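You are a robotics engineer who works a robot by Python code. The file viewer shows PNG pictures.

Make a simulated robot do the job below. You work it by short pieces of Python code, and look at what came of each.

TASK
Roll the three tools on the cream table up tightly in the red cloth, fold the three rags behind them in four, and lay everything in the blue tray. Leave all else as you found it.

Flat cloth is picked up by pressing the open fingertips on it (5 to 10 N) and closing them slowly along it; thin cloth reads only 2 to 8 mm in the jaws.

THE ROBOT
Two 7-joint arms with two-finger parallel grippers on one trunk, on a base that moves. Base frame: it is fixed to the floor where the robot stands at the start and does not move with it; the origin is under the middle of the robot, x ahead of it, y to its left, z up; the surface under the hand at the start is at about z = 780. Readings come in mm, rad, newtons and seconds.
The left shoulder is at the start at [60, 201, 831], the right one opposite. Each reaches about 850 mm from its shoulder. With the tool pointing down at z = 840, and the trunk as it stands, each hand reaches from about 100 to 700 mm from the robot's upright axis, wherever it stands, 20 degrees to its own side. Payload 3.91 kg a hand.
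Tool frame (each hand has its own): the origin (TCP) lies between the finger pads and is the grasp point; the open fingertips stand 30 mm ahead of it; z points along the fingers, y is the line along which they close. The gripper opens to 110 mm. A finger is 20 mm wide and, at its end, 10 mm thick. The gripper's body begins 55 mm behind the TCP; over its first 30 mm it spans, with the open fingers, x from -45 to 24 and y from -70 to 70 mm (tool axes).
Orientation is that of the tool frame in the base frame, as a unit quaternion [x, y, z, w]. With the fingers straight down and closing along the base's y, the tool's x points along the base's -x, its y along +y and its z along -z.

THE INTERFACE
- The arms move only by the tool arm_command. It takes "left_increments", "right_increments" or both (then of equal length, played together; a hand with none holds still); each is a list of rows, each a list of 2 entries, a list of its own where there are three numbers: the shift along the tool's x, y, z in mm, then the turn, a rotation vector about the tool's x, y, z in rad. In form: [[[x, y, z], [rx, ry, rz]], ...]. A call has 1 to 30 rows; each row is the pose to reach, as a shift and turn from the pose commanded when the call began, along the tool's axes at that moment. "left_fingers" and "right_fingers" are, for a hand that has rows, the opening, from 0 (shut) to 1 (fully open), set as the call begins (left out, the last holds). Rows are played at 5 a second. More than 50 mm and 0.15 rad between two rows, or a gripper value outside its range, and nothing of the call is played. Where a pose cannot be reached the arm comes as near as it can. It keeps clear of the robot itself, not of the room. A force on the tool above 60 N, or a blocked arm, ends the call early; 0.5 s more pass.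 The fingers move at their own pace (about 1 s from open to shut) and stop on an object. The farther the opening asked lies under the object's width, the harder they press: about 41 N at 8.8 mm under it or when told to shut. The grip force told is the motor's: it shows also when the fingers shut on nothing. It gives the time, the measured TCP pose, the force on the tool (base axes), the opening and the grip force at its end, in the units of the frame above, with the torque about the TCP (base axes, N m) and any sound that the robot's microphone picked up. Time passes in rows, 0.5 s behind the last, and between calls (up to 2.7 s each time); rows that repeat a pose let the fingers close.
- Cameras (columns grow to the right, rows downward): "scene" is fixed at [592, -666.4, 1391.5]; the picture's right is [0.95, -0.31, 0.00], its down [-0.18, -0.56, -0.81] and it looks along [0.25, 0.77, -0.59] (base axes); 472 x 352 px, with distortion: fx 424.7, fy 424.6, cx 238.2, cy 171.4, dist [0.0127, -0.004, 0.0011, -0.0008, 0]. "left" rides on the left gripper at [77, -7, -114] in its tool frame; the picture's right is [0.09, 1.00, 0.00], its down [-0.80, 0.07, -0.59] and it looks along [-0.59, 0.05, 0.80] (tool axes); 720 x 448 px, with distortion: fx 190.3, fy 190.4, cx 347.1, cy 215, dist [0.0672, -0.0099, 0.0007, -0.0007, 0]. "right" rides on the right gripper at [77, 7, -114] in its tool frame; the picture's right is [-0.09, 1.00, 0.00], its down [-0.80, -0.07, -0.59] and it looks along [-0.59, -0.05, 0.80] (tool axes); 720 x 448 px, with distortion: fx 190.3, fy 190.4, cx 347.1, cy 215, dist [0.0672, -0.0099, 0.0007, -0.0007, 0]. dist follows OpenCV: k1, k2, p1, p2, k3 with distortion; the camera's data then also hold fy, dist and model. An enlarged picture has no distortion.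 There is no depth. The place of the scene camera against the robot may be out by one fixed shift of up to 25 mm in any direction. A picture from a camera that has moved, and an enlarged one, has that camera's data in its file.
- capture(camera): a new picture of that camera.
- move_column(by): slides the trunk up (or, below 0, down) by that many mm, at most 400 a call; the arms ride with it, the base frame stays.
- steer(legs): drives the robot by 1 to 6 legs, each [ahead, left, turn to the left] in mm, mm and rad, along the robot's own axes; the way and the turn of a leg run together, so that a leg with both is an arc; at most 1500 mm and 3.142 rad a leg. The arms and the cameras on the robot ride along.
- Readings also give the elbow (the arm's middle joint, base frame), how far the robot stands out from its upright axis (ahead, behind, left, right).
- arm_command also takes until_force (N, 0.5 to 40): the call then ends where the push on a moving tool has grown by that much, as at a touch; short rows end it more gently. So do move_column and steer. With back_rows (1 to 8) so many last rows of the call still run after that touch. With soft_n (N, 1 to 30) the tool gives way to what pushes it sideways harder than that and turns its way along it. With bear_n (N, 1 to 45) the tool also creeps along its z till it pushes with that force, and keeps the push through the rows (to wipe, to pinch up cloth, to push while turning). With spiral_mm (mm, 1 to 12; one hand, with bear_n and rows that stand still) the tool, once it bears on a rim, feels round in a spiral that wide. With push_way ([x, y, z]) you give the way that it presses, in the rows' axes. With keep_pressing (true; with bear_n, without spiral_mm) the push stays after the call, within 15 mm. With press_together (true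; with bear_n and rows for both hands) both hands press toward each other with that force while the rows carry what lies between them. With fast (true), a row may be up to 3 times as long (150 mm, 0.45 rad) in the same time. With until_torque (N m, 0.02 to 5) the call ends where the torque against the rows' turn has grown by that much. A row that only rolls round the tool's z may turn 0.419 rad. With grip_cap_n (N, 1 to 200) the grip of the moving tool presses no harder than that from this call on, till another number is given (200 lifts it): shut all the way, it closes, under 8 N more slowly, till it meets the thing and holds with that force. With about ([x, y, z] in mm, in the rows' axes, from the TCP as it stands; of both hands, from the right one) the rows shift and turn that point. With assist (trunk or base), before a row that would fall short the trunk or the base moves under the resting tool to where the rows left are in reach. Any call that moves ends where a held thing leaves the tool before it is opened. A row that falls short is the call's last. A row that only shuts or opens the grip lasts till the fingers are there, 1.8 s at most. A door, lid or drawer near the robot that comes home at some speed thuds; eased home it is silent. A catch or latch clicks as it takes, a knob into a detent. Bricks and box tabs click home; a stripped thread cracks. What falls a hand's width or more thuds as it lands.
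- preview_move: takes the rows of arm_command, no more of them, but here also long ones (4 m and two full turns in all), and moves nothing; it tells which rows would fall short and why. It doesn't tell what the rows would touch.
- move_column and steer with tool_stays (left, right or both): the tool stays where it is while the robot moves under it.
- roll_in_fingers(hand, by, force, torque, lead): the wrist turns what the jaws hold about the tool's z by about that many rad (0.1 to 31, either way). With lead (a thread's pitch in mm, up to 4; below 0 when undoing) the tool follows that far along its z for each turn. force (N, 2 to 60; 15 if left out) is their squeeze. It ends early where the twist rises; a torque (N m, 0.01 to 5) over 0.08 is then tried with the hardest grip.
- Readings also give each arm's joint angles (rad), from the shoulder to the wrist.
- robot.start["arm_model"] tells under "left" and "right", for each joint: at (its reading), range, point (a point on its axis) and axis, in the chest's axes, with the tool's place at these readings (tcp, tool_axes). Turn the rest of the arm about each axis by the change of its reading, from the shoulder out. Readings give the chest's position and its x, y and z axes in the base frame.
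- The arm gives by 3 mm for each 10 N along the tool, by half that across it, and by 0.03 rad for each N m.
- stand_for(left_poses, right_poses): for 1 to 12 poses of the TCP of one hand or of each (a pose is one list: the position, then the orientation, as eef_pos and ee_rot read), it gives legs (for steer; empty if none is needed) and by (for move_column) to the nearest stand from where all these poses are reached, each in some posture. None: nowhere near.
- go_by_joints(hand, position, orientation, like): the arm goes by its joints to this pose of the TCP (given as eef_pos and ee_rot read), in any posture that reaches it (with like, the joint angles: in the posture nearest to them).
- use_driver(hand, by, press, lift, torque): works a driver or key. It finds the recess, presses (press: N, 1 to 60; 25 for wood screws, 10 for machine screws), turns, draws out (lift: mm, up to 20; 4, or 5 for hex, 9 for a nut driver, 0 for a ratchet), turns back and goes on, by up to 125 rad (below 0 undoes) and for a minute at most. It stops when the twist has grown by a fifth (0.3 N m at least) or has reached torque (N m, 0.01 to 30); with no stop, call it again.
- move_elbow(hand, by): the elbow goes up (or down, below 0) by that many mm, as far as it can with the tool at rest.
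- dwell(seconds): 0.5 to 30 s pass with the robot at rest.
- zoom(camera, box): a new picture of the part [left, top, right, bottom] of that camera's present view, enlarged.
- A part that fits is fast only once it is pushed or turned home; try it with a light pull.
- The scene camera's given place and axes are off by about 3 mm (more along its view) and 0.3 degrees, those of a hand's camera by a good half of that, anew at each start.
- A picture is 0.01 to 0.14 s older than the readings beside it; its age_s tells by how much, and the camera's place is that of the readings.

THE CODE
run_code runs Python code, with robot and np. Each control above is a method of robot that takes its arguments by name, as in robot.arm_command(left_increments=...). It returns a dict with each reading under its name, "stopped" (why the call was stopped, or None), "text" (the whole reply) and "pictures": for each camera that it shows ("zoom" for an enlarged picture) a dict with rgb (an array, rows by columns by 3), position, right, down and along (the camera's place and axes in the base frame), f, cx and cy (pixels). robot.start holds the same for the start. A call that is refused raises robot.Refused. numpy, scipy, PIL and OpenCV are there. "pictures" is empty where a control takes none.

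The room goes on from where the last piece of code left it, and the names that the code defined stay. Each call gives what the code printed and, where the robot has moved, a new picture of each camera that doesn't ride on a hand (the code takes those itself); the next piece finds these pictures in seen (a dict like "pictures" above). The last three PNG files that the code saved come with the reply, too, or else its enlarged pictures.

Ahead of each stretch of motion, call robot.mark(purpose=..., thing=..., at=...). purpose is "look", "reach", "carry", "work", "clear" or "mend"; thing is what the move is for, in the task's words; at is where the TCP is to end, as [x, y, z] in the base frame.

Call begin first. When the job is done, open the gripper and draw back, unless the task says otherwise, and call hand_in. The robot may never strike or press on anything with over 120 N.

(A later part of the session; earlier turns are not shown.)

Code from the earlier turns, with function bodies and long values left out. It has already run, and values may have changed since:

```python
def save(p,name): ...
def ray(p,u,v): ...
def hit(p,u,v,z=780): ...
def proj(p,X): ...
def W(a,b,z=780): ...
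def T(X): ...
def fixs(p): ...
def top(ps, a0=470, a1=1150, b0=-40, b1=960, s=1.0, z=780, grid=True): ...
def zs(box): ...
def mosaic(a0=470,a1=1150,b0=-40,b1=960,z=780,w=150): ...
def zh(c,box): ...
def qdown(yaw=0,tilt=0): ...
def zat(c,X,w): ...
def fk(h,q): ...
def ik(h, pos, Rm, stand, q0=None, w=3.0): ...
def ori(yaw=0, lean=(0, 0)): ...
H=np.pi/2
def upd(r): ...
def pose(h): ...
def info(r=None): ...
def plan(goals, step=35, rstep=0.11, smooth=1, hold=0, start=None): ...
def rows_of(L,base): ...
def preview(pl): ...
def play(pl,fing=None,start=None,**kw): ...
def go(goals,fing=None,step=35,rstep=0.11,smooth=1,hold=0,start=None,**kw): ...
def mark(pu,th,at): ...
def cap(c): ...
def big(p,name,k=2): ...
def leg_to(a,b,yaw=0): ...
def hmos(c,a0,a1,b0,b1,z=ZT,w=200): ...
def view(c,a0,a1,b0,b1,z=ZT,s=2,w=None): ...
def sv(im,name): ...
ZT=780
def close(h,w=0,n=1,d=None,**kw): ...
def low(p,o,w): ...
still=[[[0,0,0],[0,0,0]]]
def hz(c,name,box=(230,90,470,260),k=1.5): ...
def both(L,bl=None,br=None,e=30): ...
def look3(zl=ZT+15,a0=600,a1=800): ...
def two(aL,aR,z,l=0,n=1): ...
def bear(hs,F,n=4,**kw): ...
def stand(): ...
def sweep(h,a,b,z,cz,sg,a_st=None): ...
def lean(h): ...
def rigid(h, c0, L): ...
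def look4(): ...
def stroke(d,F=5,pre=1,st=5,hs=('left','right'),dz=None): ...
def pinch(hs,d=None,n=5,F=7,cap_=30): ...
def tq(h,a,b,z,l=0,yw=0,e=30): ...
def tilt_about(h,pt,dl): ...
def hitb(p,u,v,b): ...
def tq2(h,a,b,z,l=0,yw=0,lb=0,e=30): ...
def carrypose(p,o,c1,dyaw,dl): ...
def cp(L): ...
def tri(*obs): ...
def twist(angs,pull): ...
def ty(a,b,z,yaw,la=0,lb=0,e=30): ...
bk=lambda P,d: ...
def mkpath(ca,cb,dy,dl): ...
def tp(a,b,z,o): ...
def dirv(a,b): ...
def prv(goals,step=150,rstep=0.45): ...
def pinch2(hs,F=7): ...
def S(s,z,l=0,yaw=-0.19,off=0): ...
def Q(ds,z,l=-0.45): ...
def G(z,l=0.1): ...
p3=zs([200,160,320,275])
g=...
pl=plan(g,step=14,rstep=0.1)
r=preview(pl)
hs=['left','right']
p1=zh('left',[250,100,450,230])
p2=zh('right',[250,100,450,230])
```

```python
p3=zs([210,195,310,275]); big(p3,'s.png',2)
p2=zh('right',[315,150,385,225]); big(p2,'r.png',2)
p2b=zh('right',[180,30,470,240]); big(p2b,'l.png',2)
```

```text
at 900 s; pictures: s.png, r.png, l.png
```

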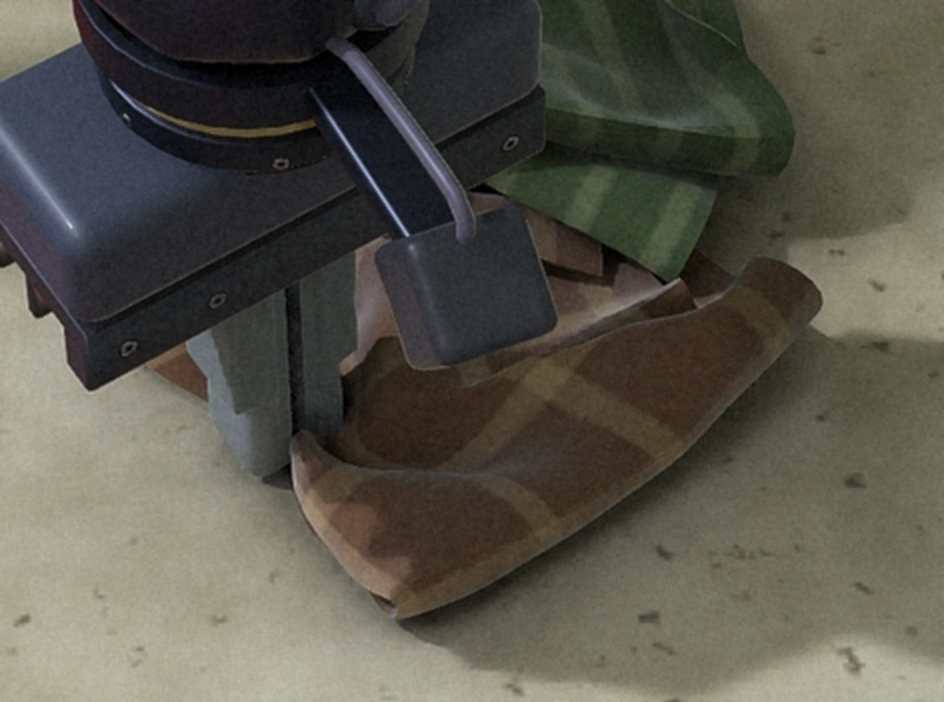

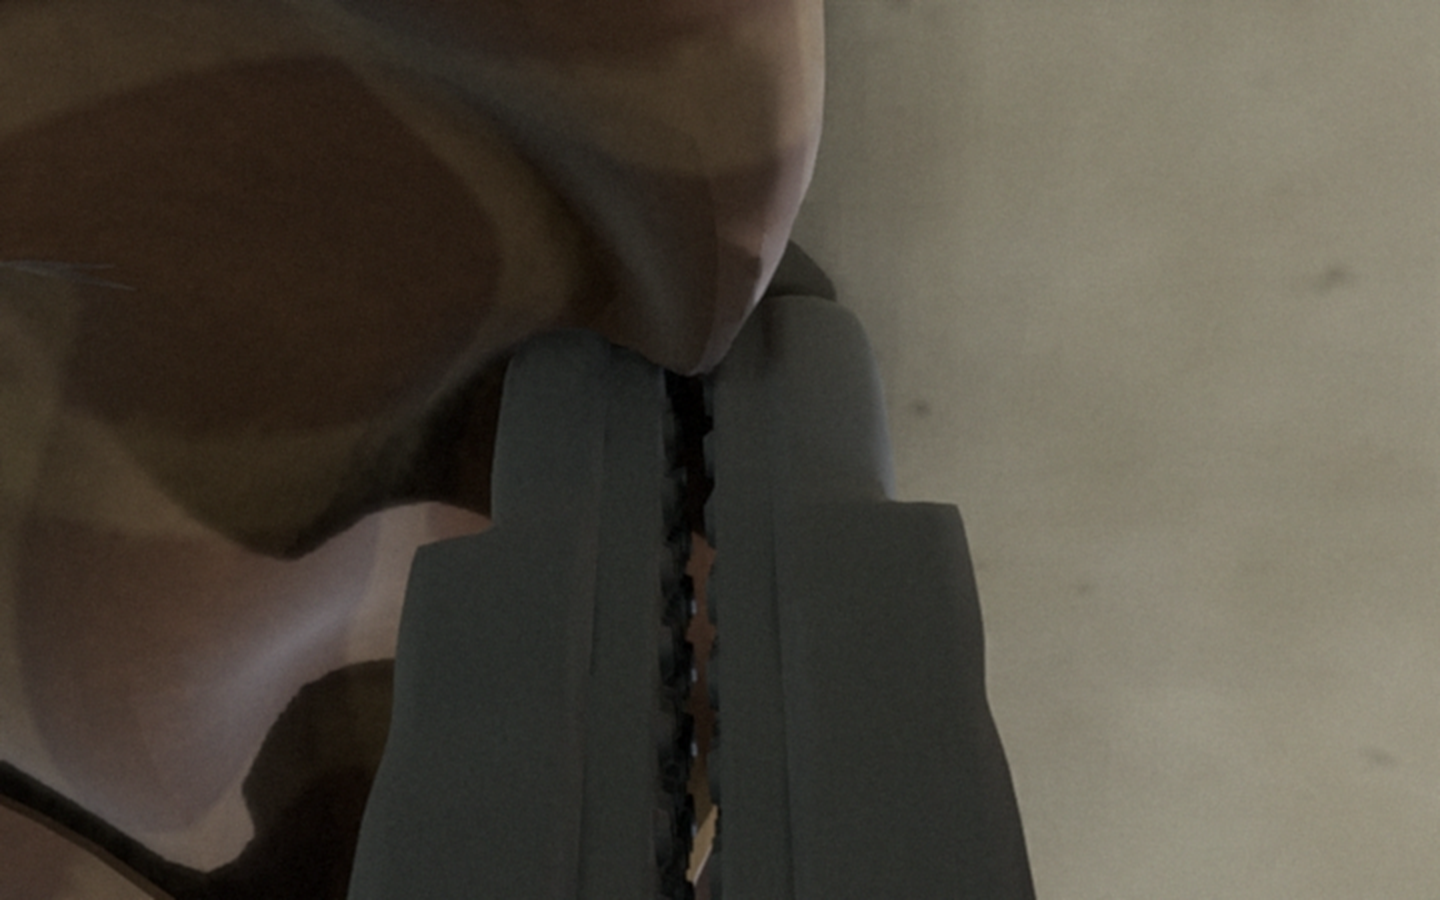

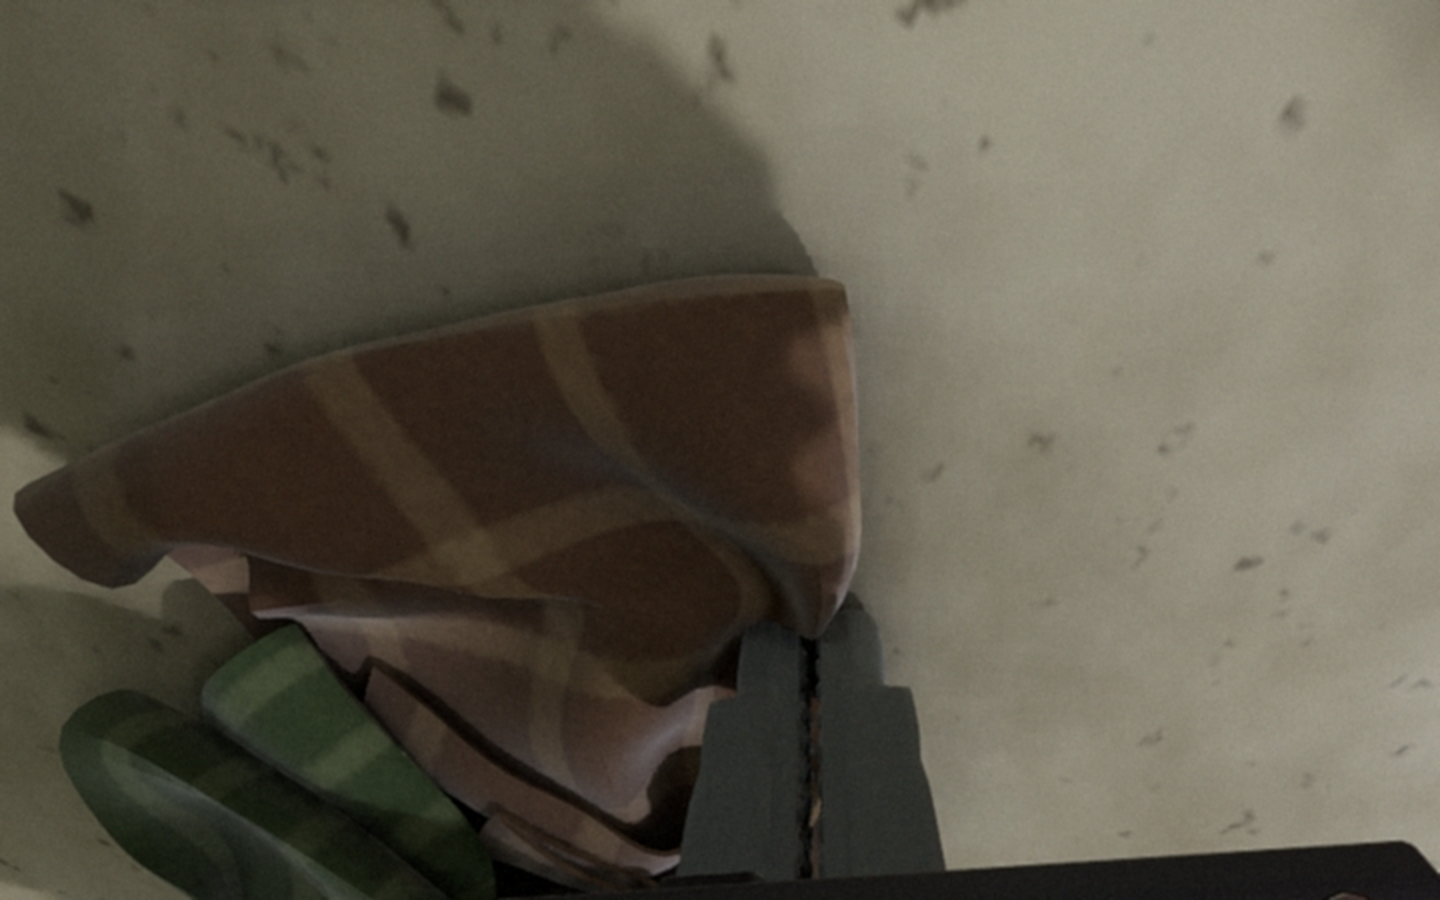

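```python
mark('carry','brown rag',W(745,128,ZT+58))
go({'right':[ty(745,130,28,2.14,0.03,0.18)]},step=10)
info()
p3=zs([210,195,310,275]); big(p3,'s.png',2)
p2b=zh('right',[200,60,450,240]); big(p2b,'l.png',2)
```

```text
["right joints allow a turn about the tool's z of: [5.76, -1.92]", 'stops so far: 1']
t=901.0 stop=None
 left: [739.1 269.7 813.6] z[ 0.11 -0.08 -0.99] x[-0.05  1.   -0.08] F[-0.8  0.1  6.8] w=11.1 g=25.5 q=[-0.05  1.01  0.44  1.72 -1.06  0.77 -0.46]
 right: [743.7 124.4 835.1] z[ 0.03  0.18 -0.98] x[ 0.54 -0.83 -0.13] F[0.7 1.2 1.1] w=1.9 g=23.5 q=[ 0.11  0.74  0.24  1.87 -0.64  0.6  -1.42]
at 901 s; pictures: scene, s.png, l.png
```

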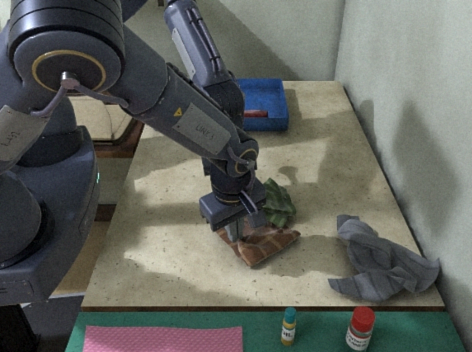

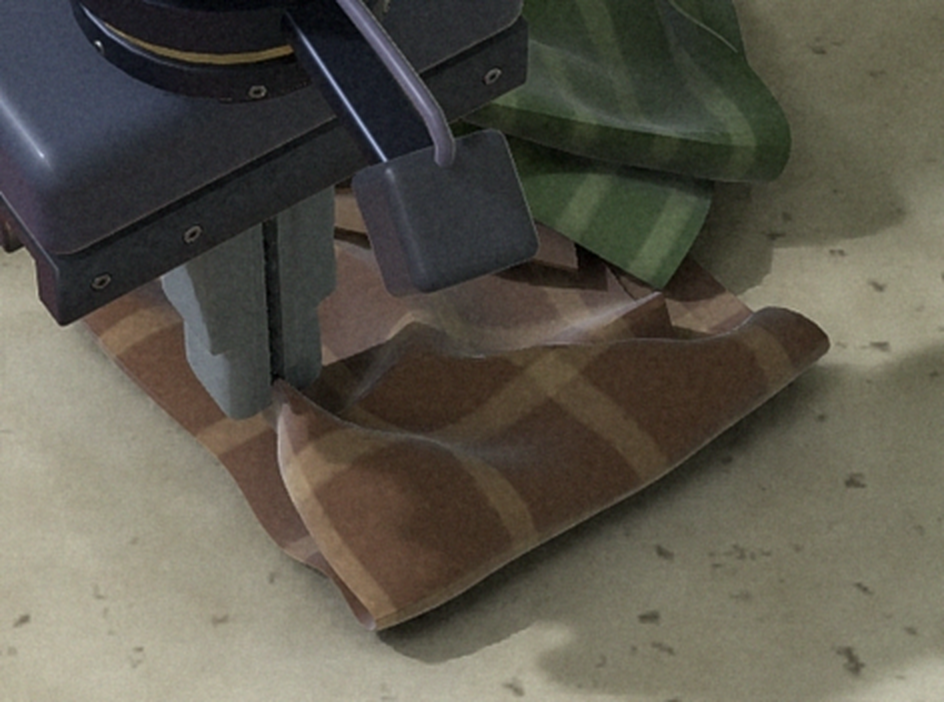

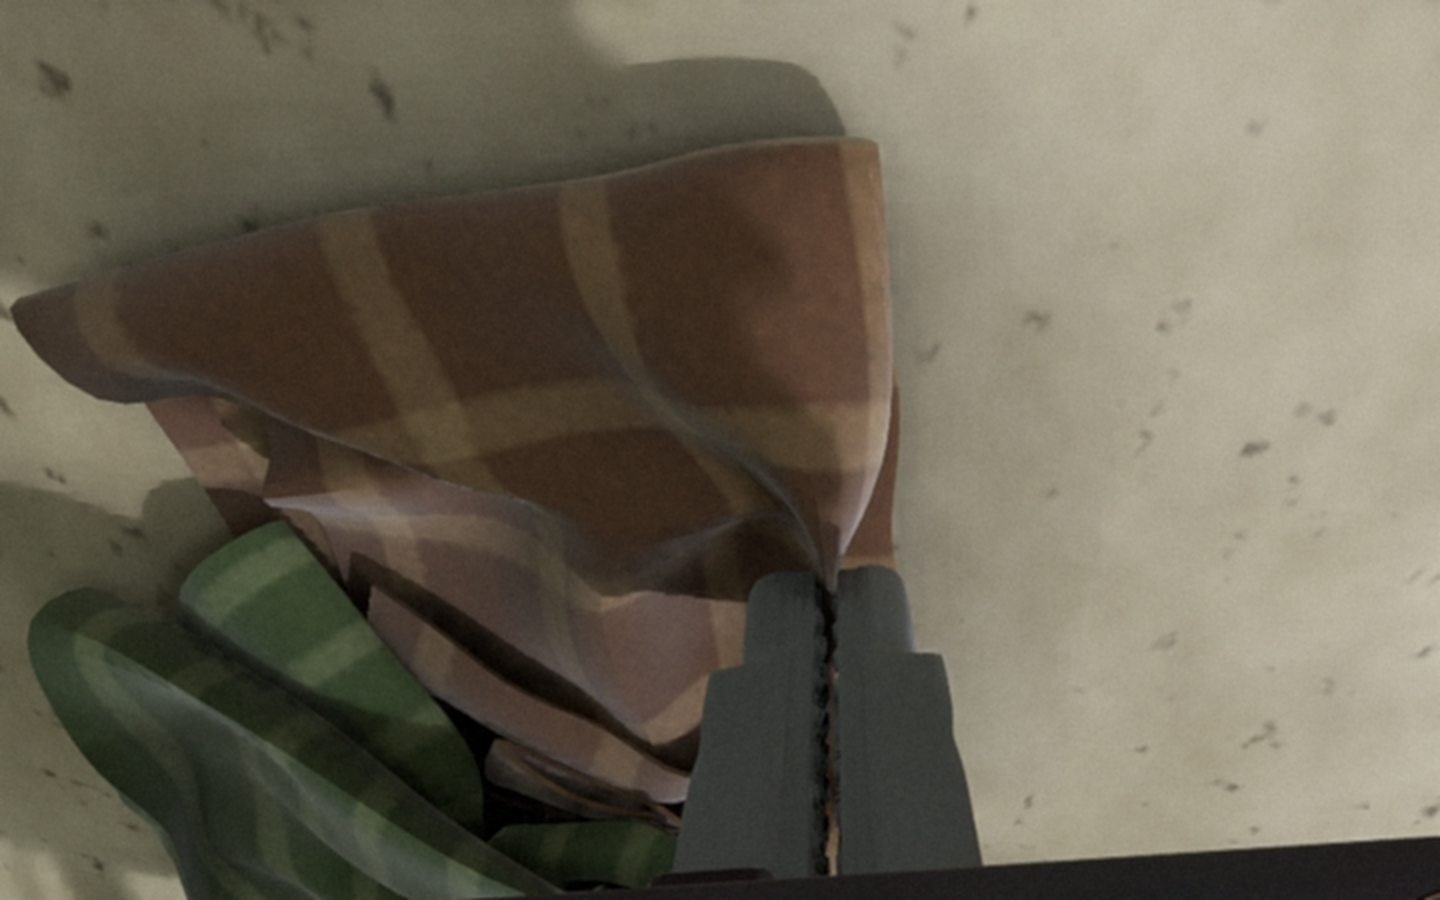

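```python
print(T(hit(p2b,897/2,420/2,782)).round(),T(hit(p2b,893/2,550/2,782)).round())
for uv in [(130,375),(215,460),(280,548)]: print(T(hit(p3,uv[0]/2,uv[1]/2,782)).round())
print(tri((p3,828/2,345/2),(p2b,15/2,312/2)), tri((p3,378/2,628/2),(p2b,878/2,142/2)))
```

```text
[749. 103. 782.] [737. 125. 782.]
[715. 152. 782.]
[735. 126. 782.]
[750. 100. 782.]
(array([872.7, 145.6,  19.4]), array([1.1, 1.1])) (array([770.6,  68.3,  11.9]), array([0.5, 0.5]))
at 901 s; pictures: none, as the robot has not moved
```

```python
mark('mend','brown rag',W(746,135,ZT+34))
n=np.array([0.83,0.56]); yr=2.164
go({'right':[ty(745,134,17,yr,0.08*n[0],0.08*n[1]+0.04)]},step=8)
go({'right':[ty(745,134,17,yr,0.1*n[0],0.1*n[1])+(3,),ty(745,134,6,yr,0.11*n[0],0.11*n[1])]},fing={'right':44},step=6,smooth=0)
bear(['right'],7,n=3)
info()
p2=zh('right',[250,100,450,230]); big(p2,'r.png',2)
```

```text
["right joints allow a turn about the tool's z of: [5.76, -1.92]", 'stops so far: 1']
["right joints allow a turn about the tool's z of: [5.76, -2.094]", 'stops so far: 1']
t=905.1 stop=None
 left: [739.  269.8 813.6] z[ 0.11 -0.08 -0.99] x[-0.05  1.   -0.08] F[-0.5 -0.4  7.1] w=10.9 g=25.5 q=[-0.05  1.01  0.44  1.72 -1.06  0.77 -0.46]
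 right: [742.8 132.1 813.2] z[ 0.08  0.06 -0.99] x[ 0.56 -0.83  0.  ] F[-0.9  0.8  7.6] w=44.1 g=0.2 q=[-0.08  0.8   0.09  1.88 -0.79  0.55 -1.23]
at 905 s; pictures: scene, r.png
```

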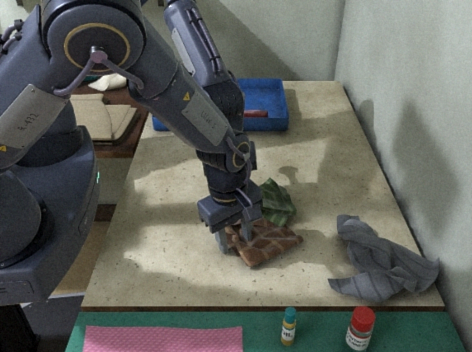

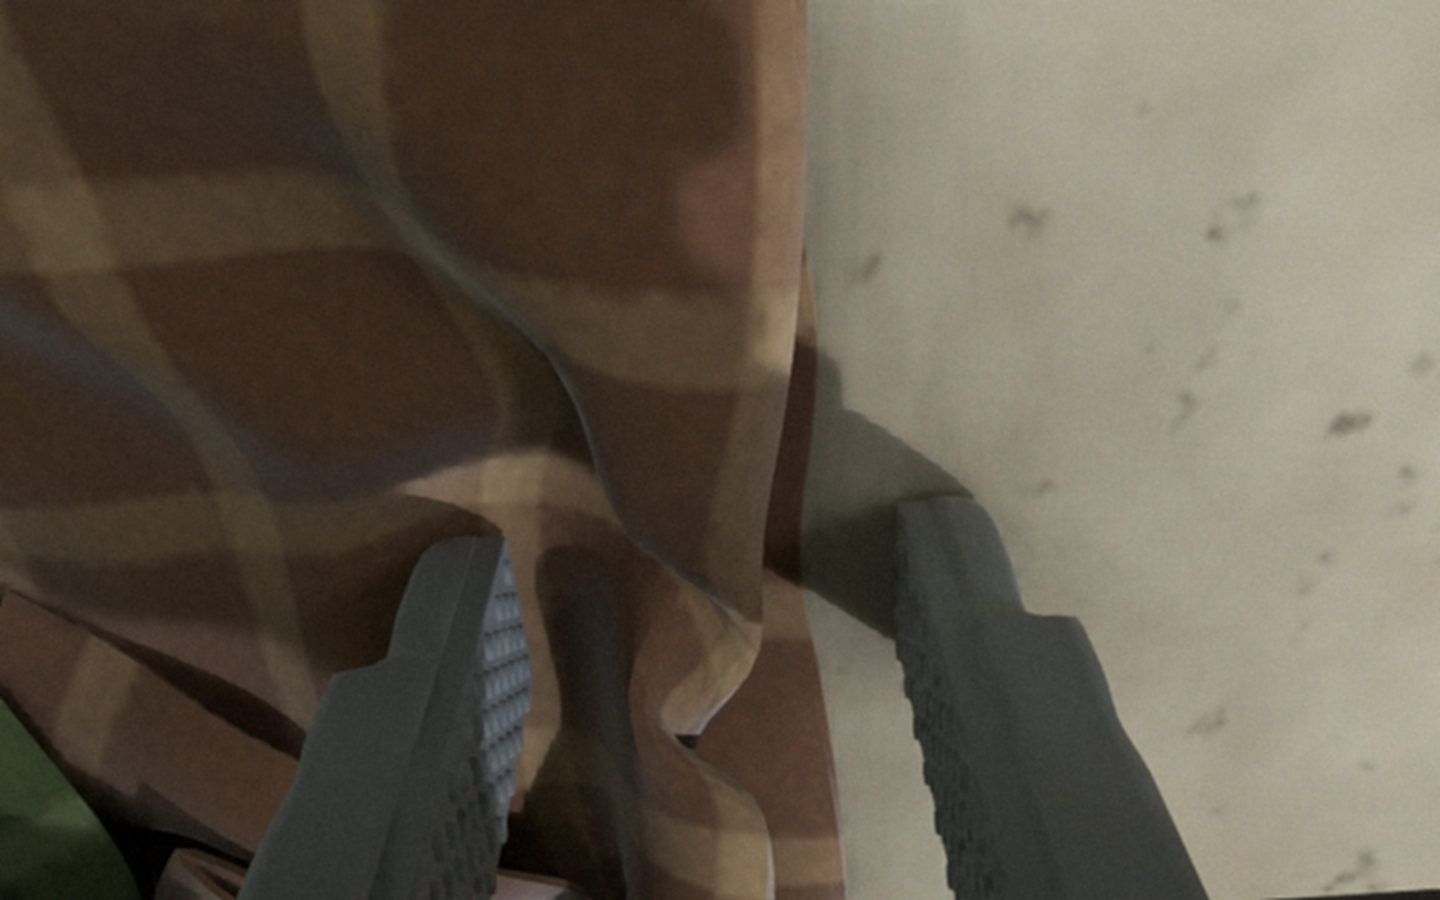

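```python
for w_,l_ in [(30,0.17),(17,0.26)]:
    play(plan({'right':[ty(745,134,3.2,yr,l_*n[0],l_*n[1])+(2,)]},smooth=0),fing={'right':w_},bear_n=7,grip_cap_n=30)
    print(pose('right')[0][2])
pinch(['right'],n=4,F=7,cap_=30)
info()
p2=zh('right',[250,100,450,230]); big(p2,'r.png',2)
```

```text
["right joints allow a turn about the tool's z of: [5.934, -2.094]", 'stops so far: 1']
813.7
["right joints allow a turn about the tool's z of: [6.109, -2.269]", 'stops so far: 1']
814.0
t=909.1 stop=None
 left: [739.1 269.8 813.6] z[ 0.11 -0.08 -0.99] x[-0.05  1.   -0.08] F[-0.5 -0.2  6.8] w=10.9 g=25.1 q=[-0.05  1.01  0.44  1.71 -1.06  0.77 -0.46]
 right: [740.  130.8 813.2] z[ 0.23  0.15 -0.96] x[ 0.56 -0.83 -0.  ] F[-0.2 -0.1  7.9] w=2.5 g=25.3 q=[-0.16  0.76 -0.06  2.01 -0.94  0.25 -1.07]
at 909 s; pictures: scene, r.png
```

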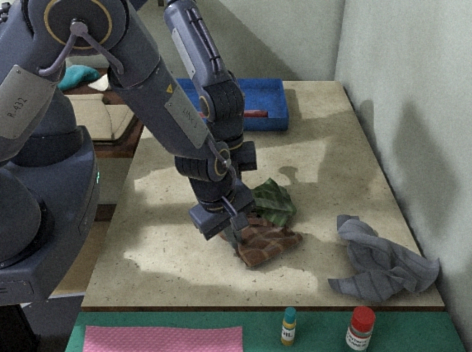

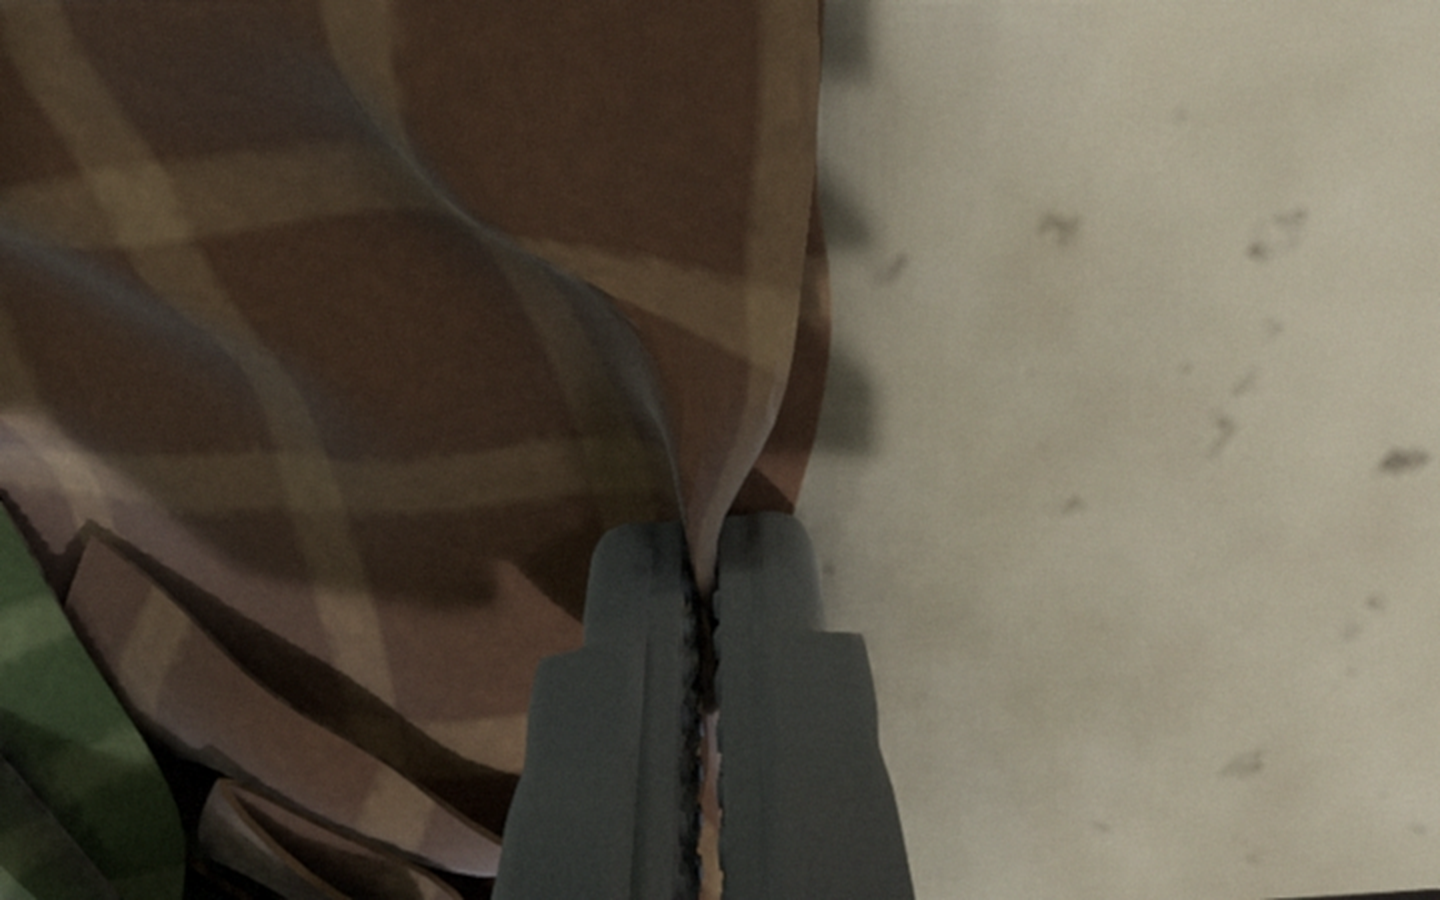

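```python
c=np.array([746.5,135.2])+20*n
g={'right':[ty(747,135.5,10,yr,0.2*n[0],0.2*n[1])]}
go(g,fing={'right':10},step=4,smooth=0)
g={'right':[ty(752,139,20,yr,0.12*n[0],0.12*n[1])+(2,),ty(c[0],c[1],21,yr,0.05*n[0],0.05*n[1])+(3,),ty(c[0],c[1],6,yr,0.05*n[0],0.05*n[1])]}
go(g,fing={'right':46},step=6,smooth=0)
bear(['right'],8,n=3)
info()
p2=zh('right',[250,100,450,230]); big(p2,'r.png',2)
```

```text
["right joints allow a turn about the tool's z of: [5.934, -2.094]", 'stops so far: 1']
["right joints allow a turn about the tool's z of: [5.76, -1.92]", 'stops so far: 1']
t=913.1 stop=None
 left: [739.1 269.9 813.6] z[ 0.11 -0.08 -0.99] x[-0.05  1.   -0.08] F[-0.6 -0.1  6.6] w=10.9 g=25.2 q=[-0.05  1.01  0.44  1.72 -1.06  0.77 -0.46]
 right: [761.9 145.7 813.8] z[ 0.05  0.03 -1.  ] x[ 0.56 -0.83  0.  ] F[0.2 0.5 4.7] w=46.2 g=0.0 q=[-0.08  0.86  0.13  1.76 -0.74  0.67 -1.27]
at 913 s; pictures: scene, r.png
```

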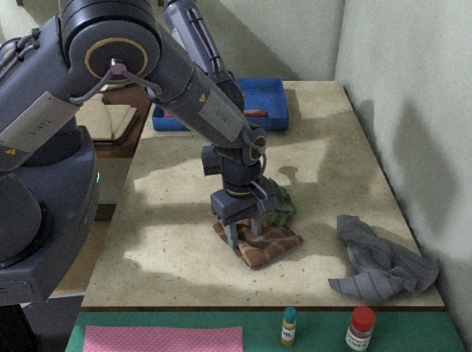

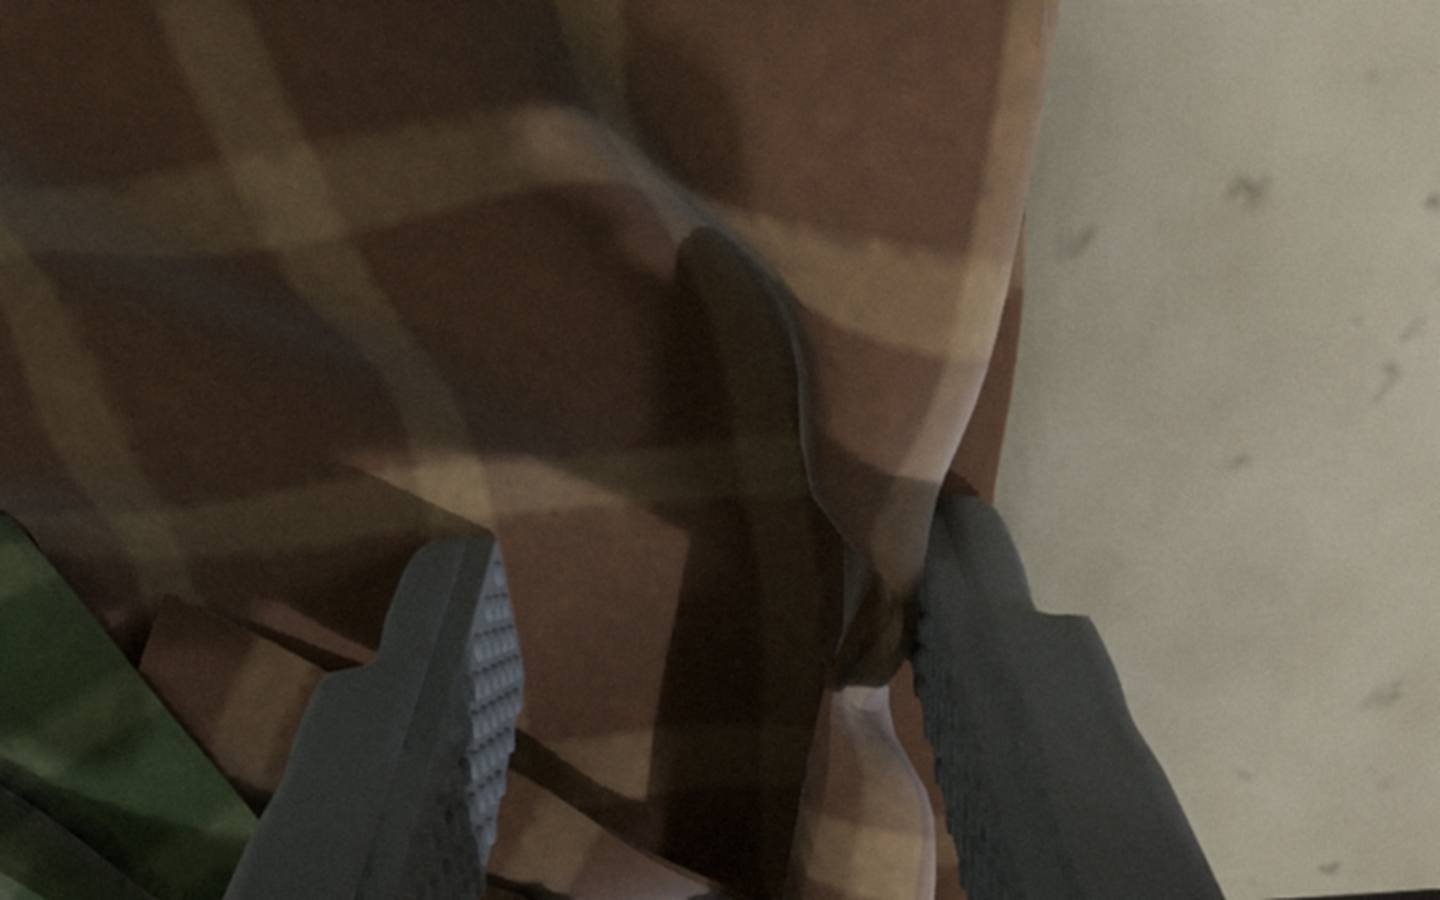

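```python
bear(['right'],9,n=2)
upd(robot.arm_command(right_increments=still*2,right_fingers=30/110,bear_n=9,grip_cap_n=30))
pinch(['right'],n=5,F=9,cap_=30)
info()
p2=zh('right',[250,100,450,230]); big(p2,'r.png',2)
```

```text
t=917.7 stop=None
 left: [739.2 269.9 813.6] z[ 0.11 -0.08 -0.99] x[-0.05  1.   -0.08] F[-0.7 -0.4  6.9] w=10.9 g=25.0 q=[-0.05  1.01  0.44  1.72 -1.06  0.77 -0.46]
 right: [762.6 146.3 813.9] z[ 0.05  0.03 -1.  ] x[ 0.56 -0.83 -0.  ] F[1.5 1.6 9.1] w=6.3 g=29.4 q=[-0.07  0.86  0.14  1.75 -0.74  0.67 -1.27]
at 918 s; pictures: scene, r.png
```

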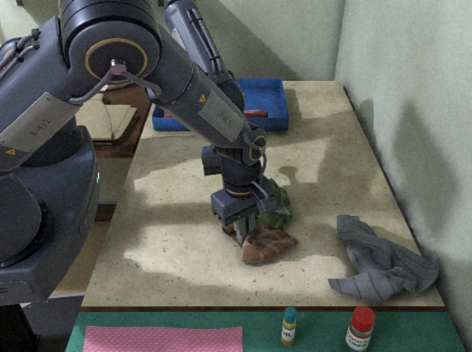

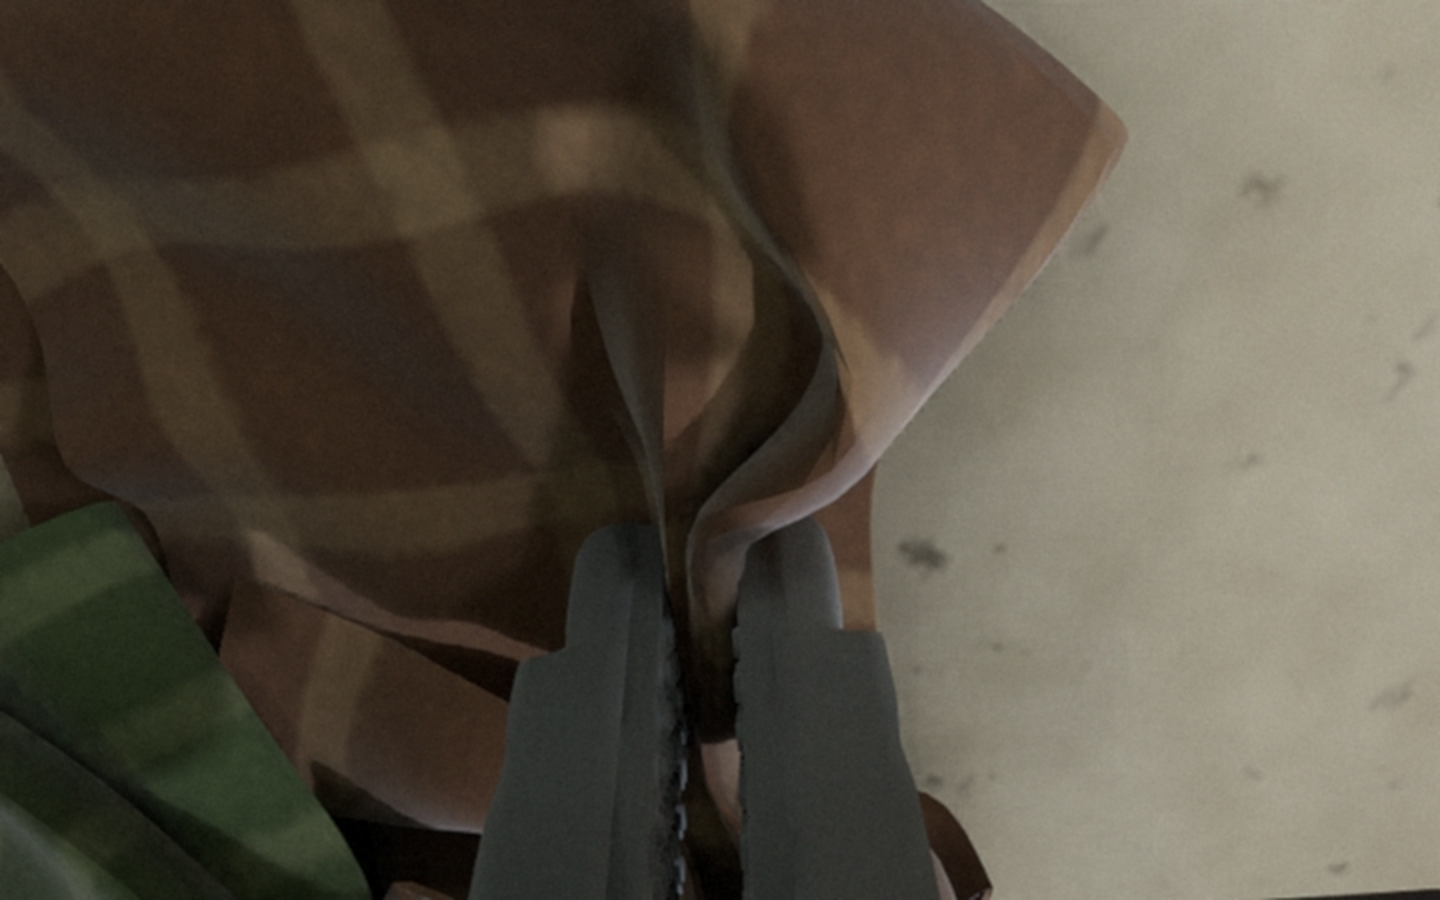

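```python
mark('carry','brown and green rags',W(760,146,ZT+65))
g={'left':[ty(744,268,35,-H+0.06,0.1,-0.08)],'right':[ty(764,147,35,yr,0.05*n[0],0.05*n[1])]}
go(g,step=10)
info()
p3=zs([205,190,310,275]); big(p3,'s.png',2)
p2=zh('right',[230,80,470,240]); big(p2,'r.png',2)
p1=zh('left',[250,100,470,240]); big(p1,'l.png',1)
```

```text
["left joints allow a turn about the tool's z of: [2.618, -5.061]", "right joints allow a turn about the tool's z of: [5.585, -1.92]", 'stops so far: 1']
t=919.5 stop=None
 left: [741.  270.7 842.6] z[ 0.09 -0.09 -0.99] x[-0.06  0.99 -0.09] F[-0.   0.4  0.4] w=3.8 g=23.9 q=[-0.04  0.96  0.49  1.7  -0.99  0.83 -0.51]
 right: [762.1 146.  841.8] z[ 0.03  0.02 -1.  ] x[ 0.56 -0.83  0.  ] F[0.5 0.9 0.8] w=6.3 g=28.7 q=[-0.07  0.8   0.17  1.75 -0.7   0.76 -1.3 ]
at 920 s; pictures: scene, s.png, r.png, l.png
```

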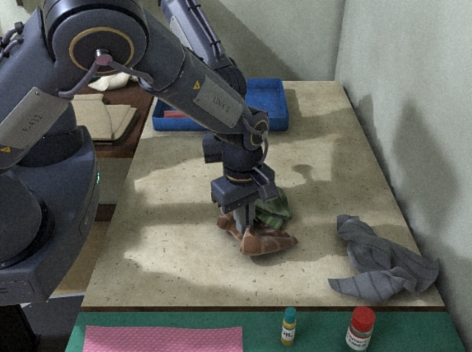

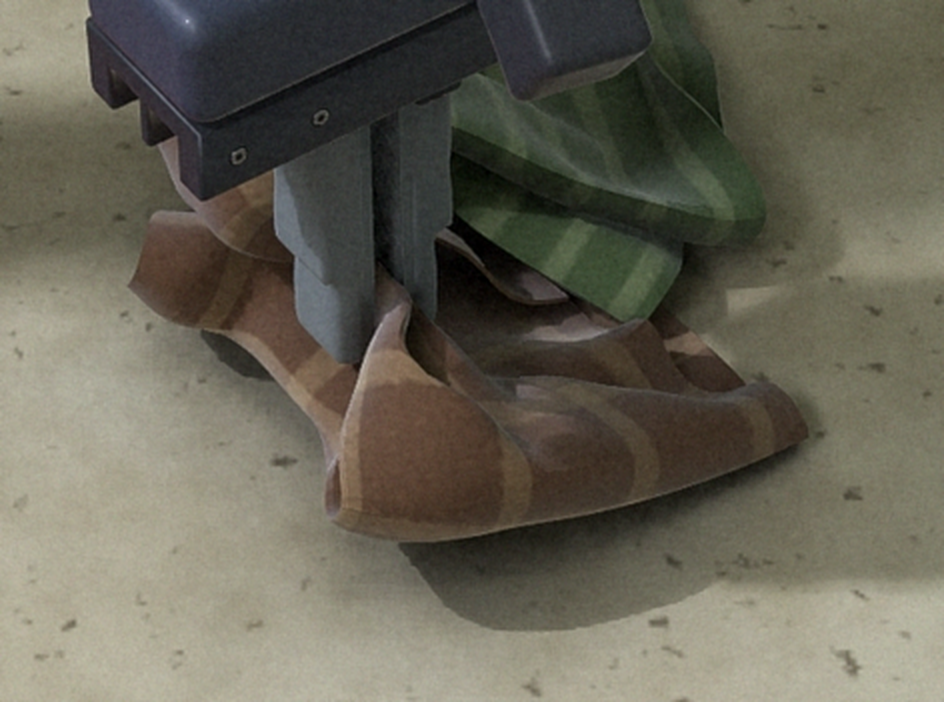

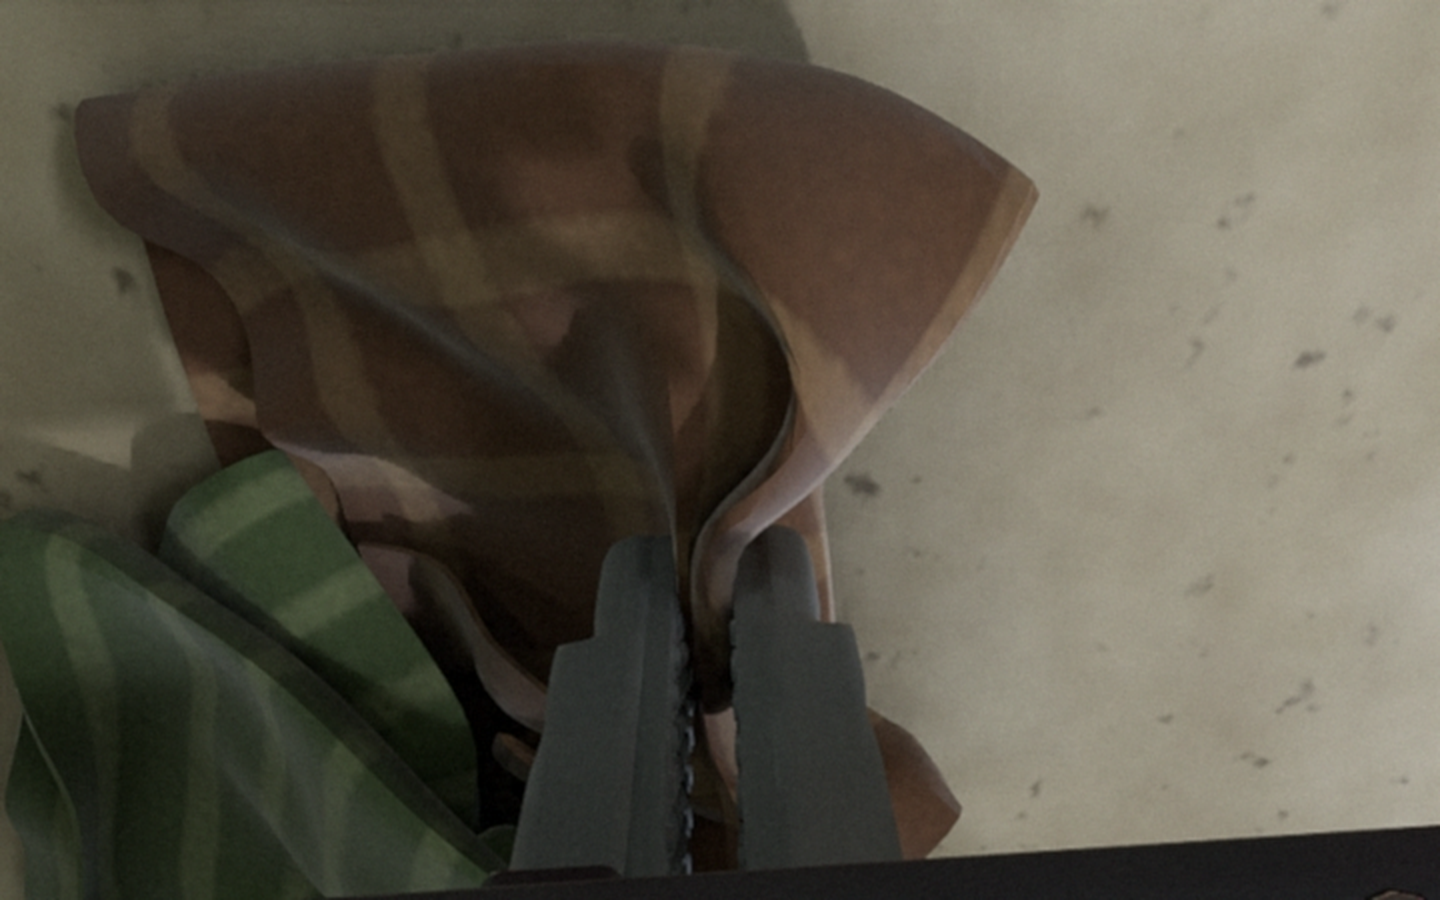

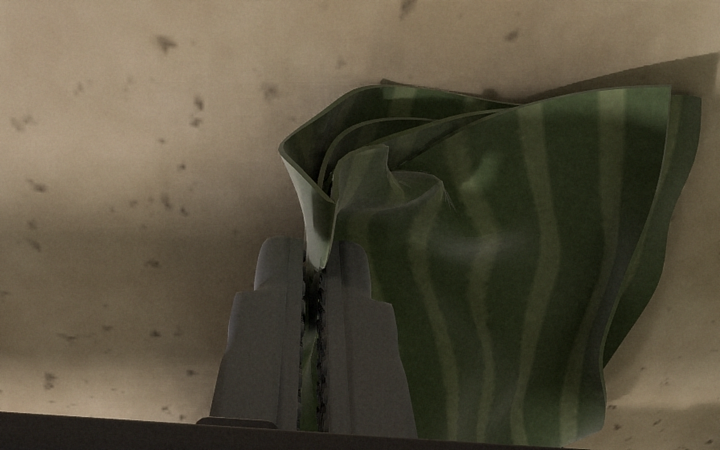

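```python
mark('carry','brown and green rags',W(775,146,ZT+150))
g={'left':[ty(752,268,75,-H+0.1,0.1,-0.05),ty(762,268,118,-H+0.12,0.0,-0.05)],'right':[ty(772,147,75,yr-0.1,0.1,0.08),ty(780,146,118,yr-0.25,0.0,0.08)]}
pl=plan(g,step=14); r=preview(pl); print(r['text'][:200])
if 'every row' in r['text']: play(pl)
info()
p3=zs([195,160,315,270]); big(p3,'s.png',2)
p2=zh('right',[230,80,470,240]); big(p2,'r.png',2)
p1=zh('left',[230,80,470,240]); big(p1,'l.png',2)
```

```text
preview: every row is in reach
every row is in reach
["left joints allow a turn about the tool's z of: [2.618, -4.887]", "right joints allow a turn about the tool's z of: [5.411, -2.094]", 'stops so far: 1']
t=921.9 stop=None
 left: [761.8 269.1 927.6] z[ 0.   -0.05 -1.  ] x[-0.12  0.99 -0.05] F[-0.2  0.3  0.1] w=3.8 g=24.1 q=[-0.08  0.89  0.57  1.49 -0.78  1.16 -0.64]
 right: [780.1 143.6 927.6] z[ 0.    0.08 -1.  ] x[ 0.34 -0.94 -0.07] F[0.2 0.4 0.5] w=6.3 g=28.7 q=[-0.06  0.67  0.23  1.63 -0.5   0.98 -1.24]
at 922 s; pictures: scene, s.png, r.png, l.png
```

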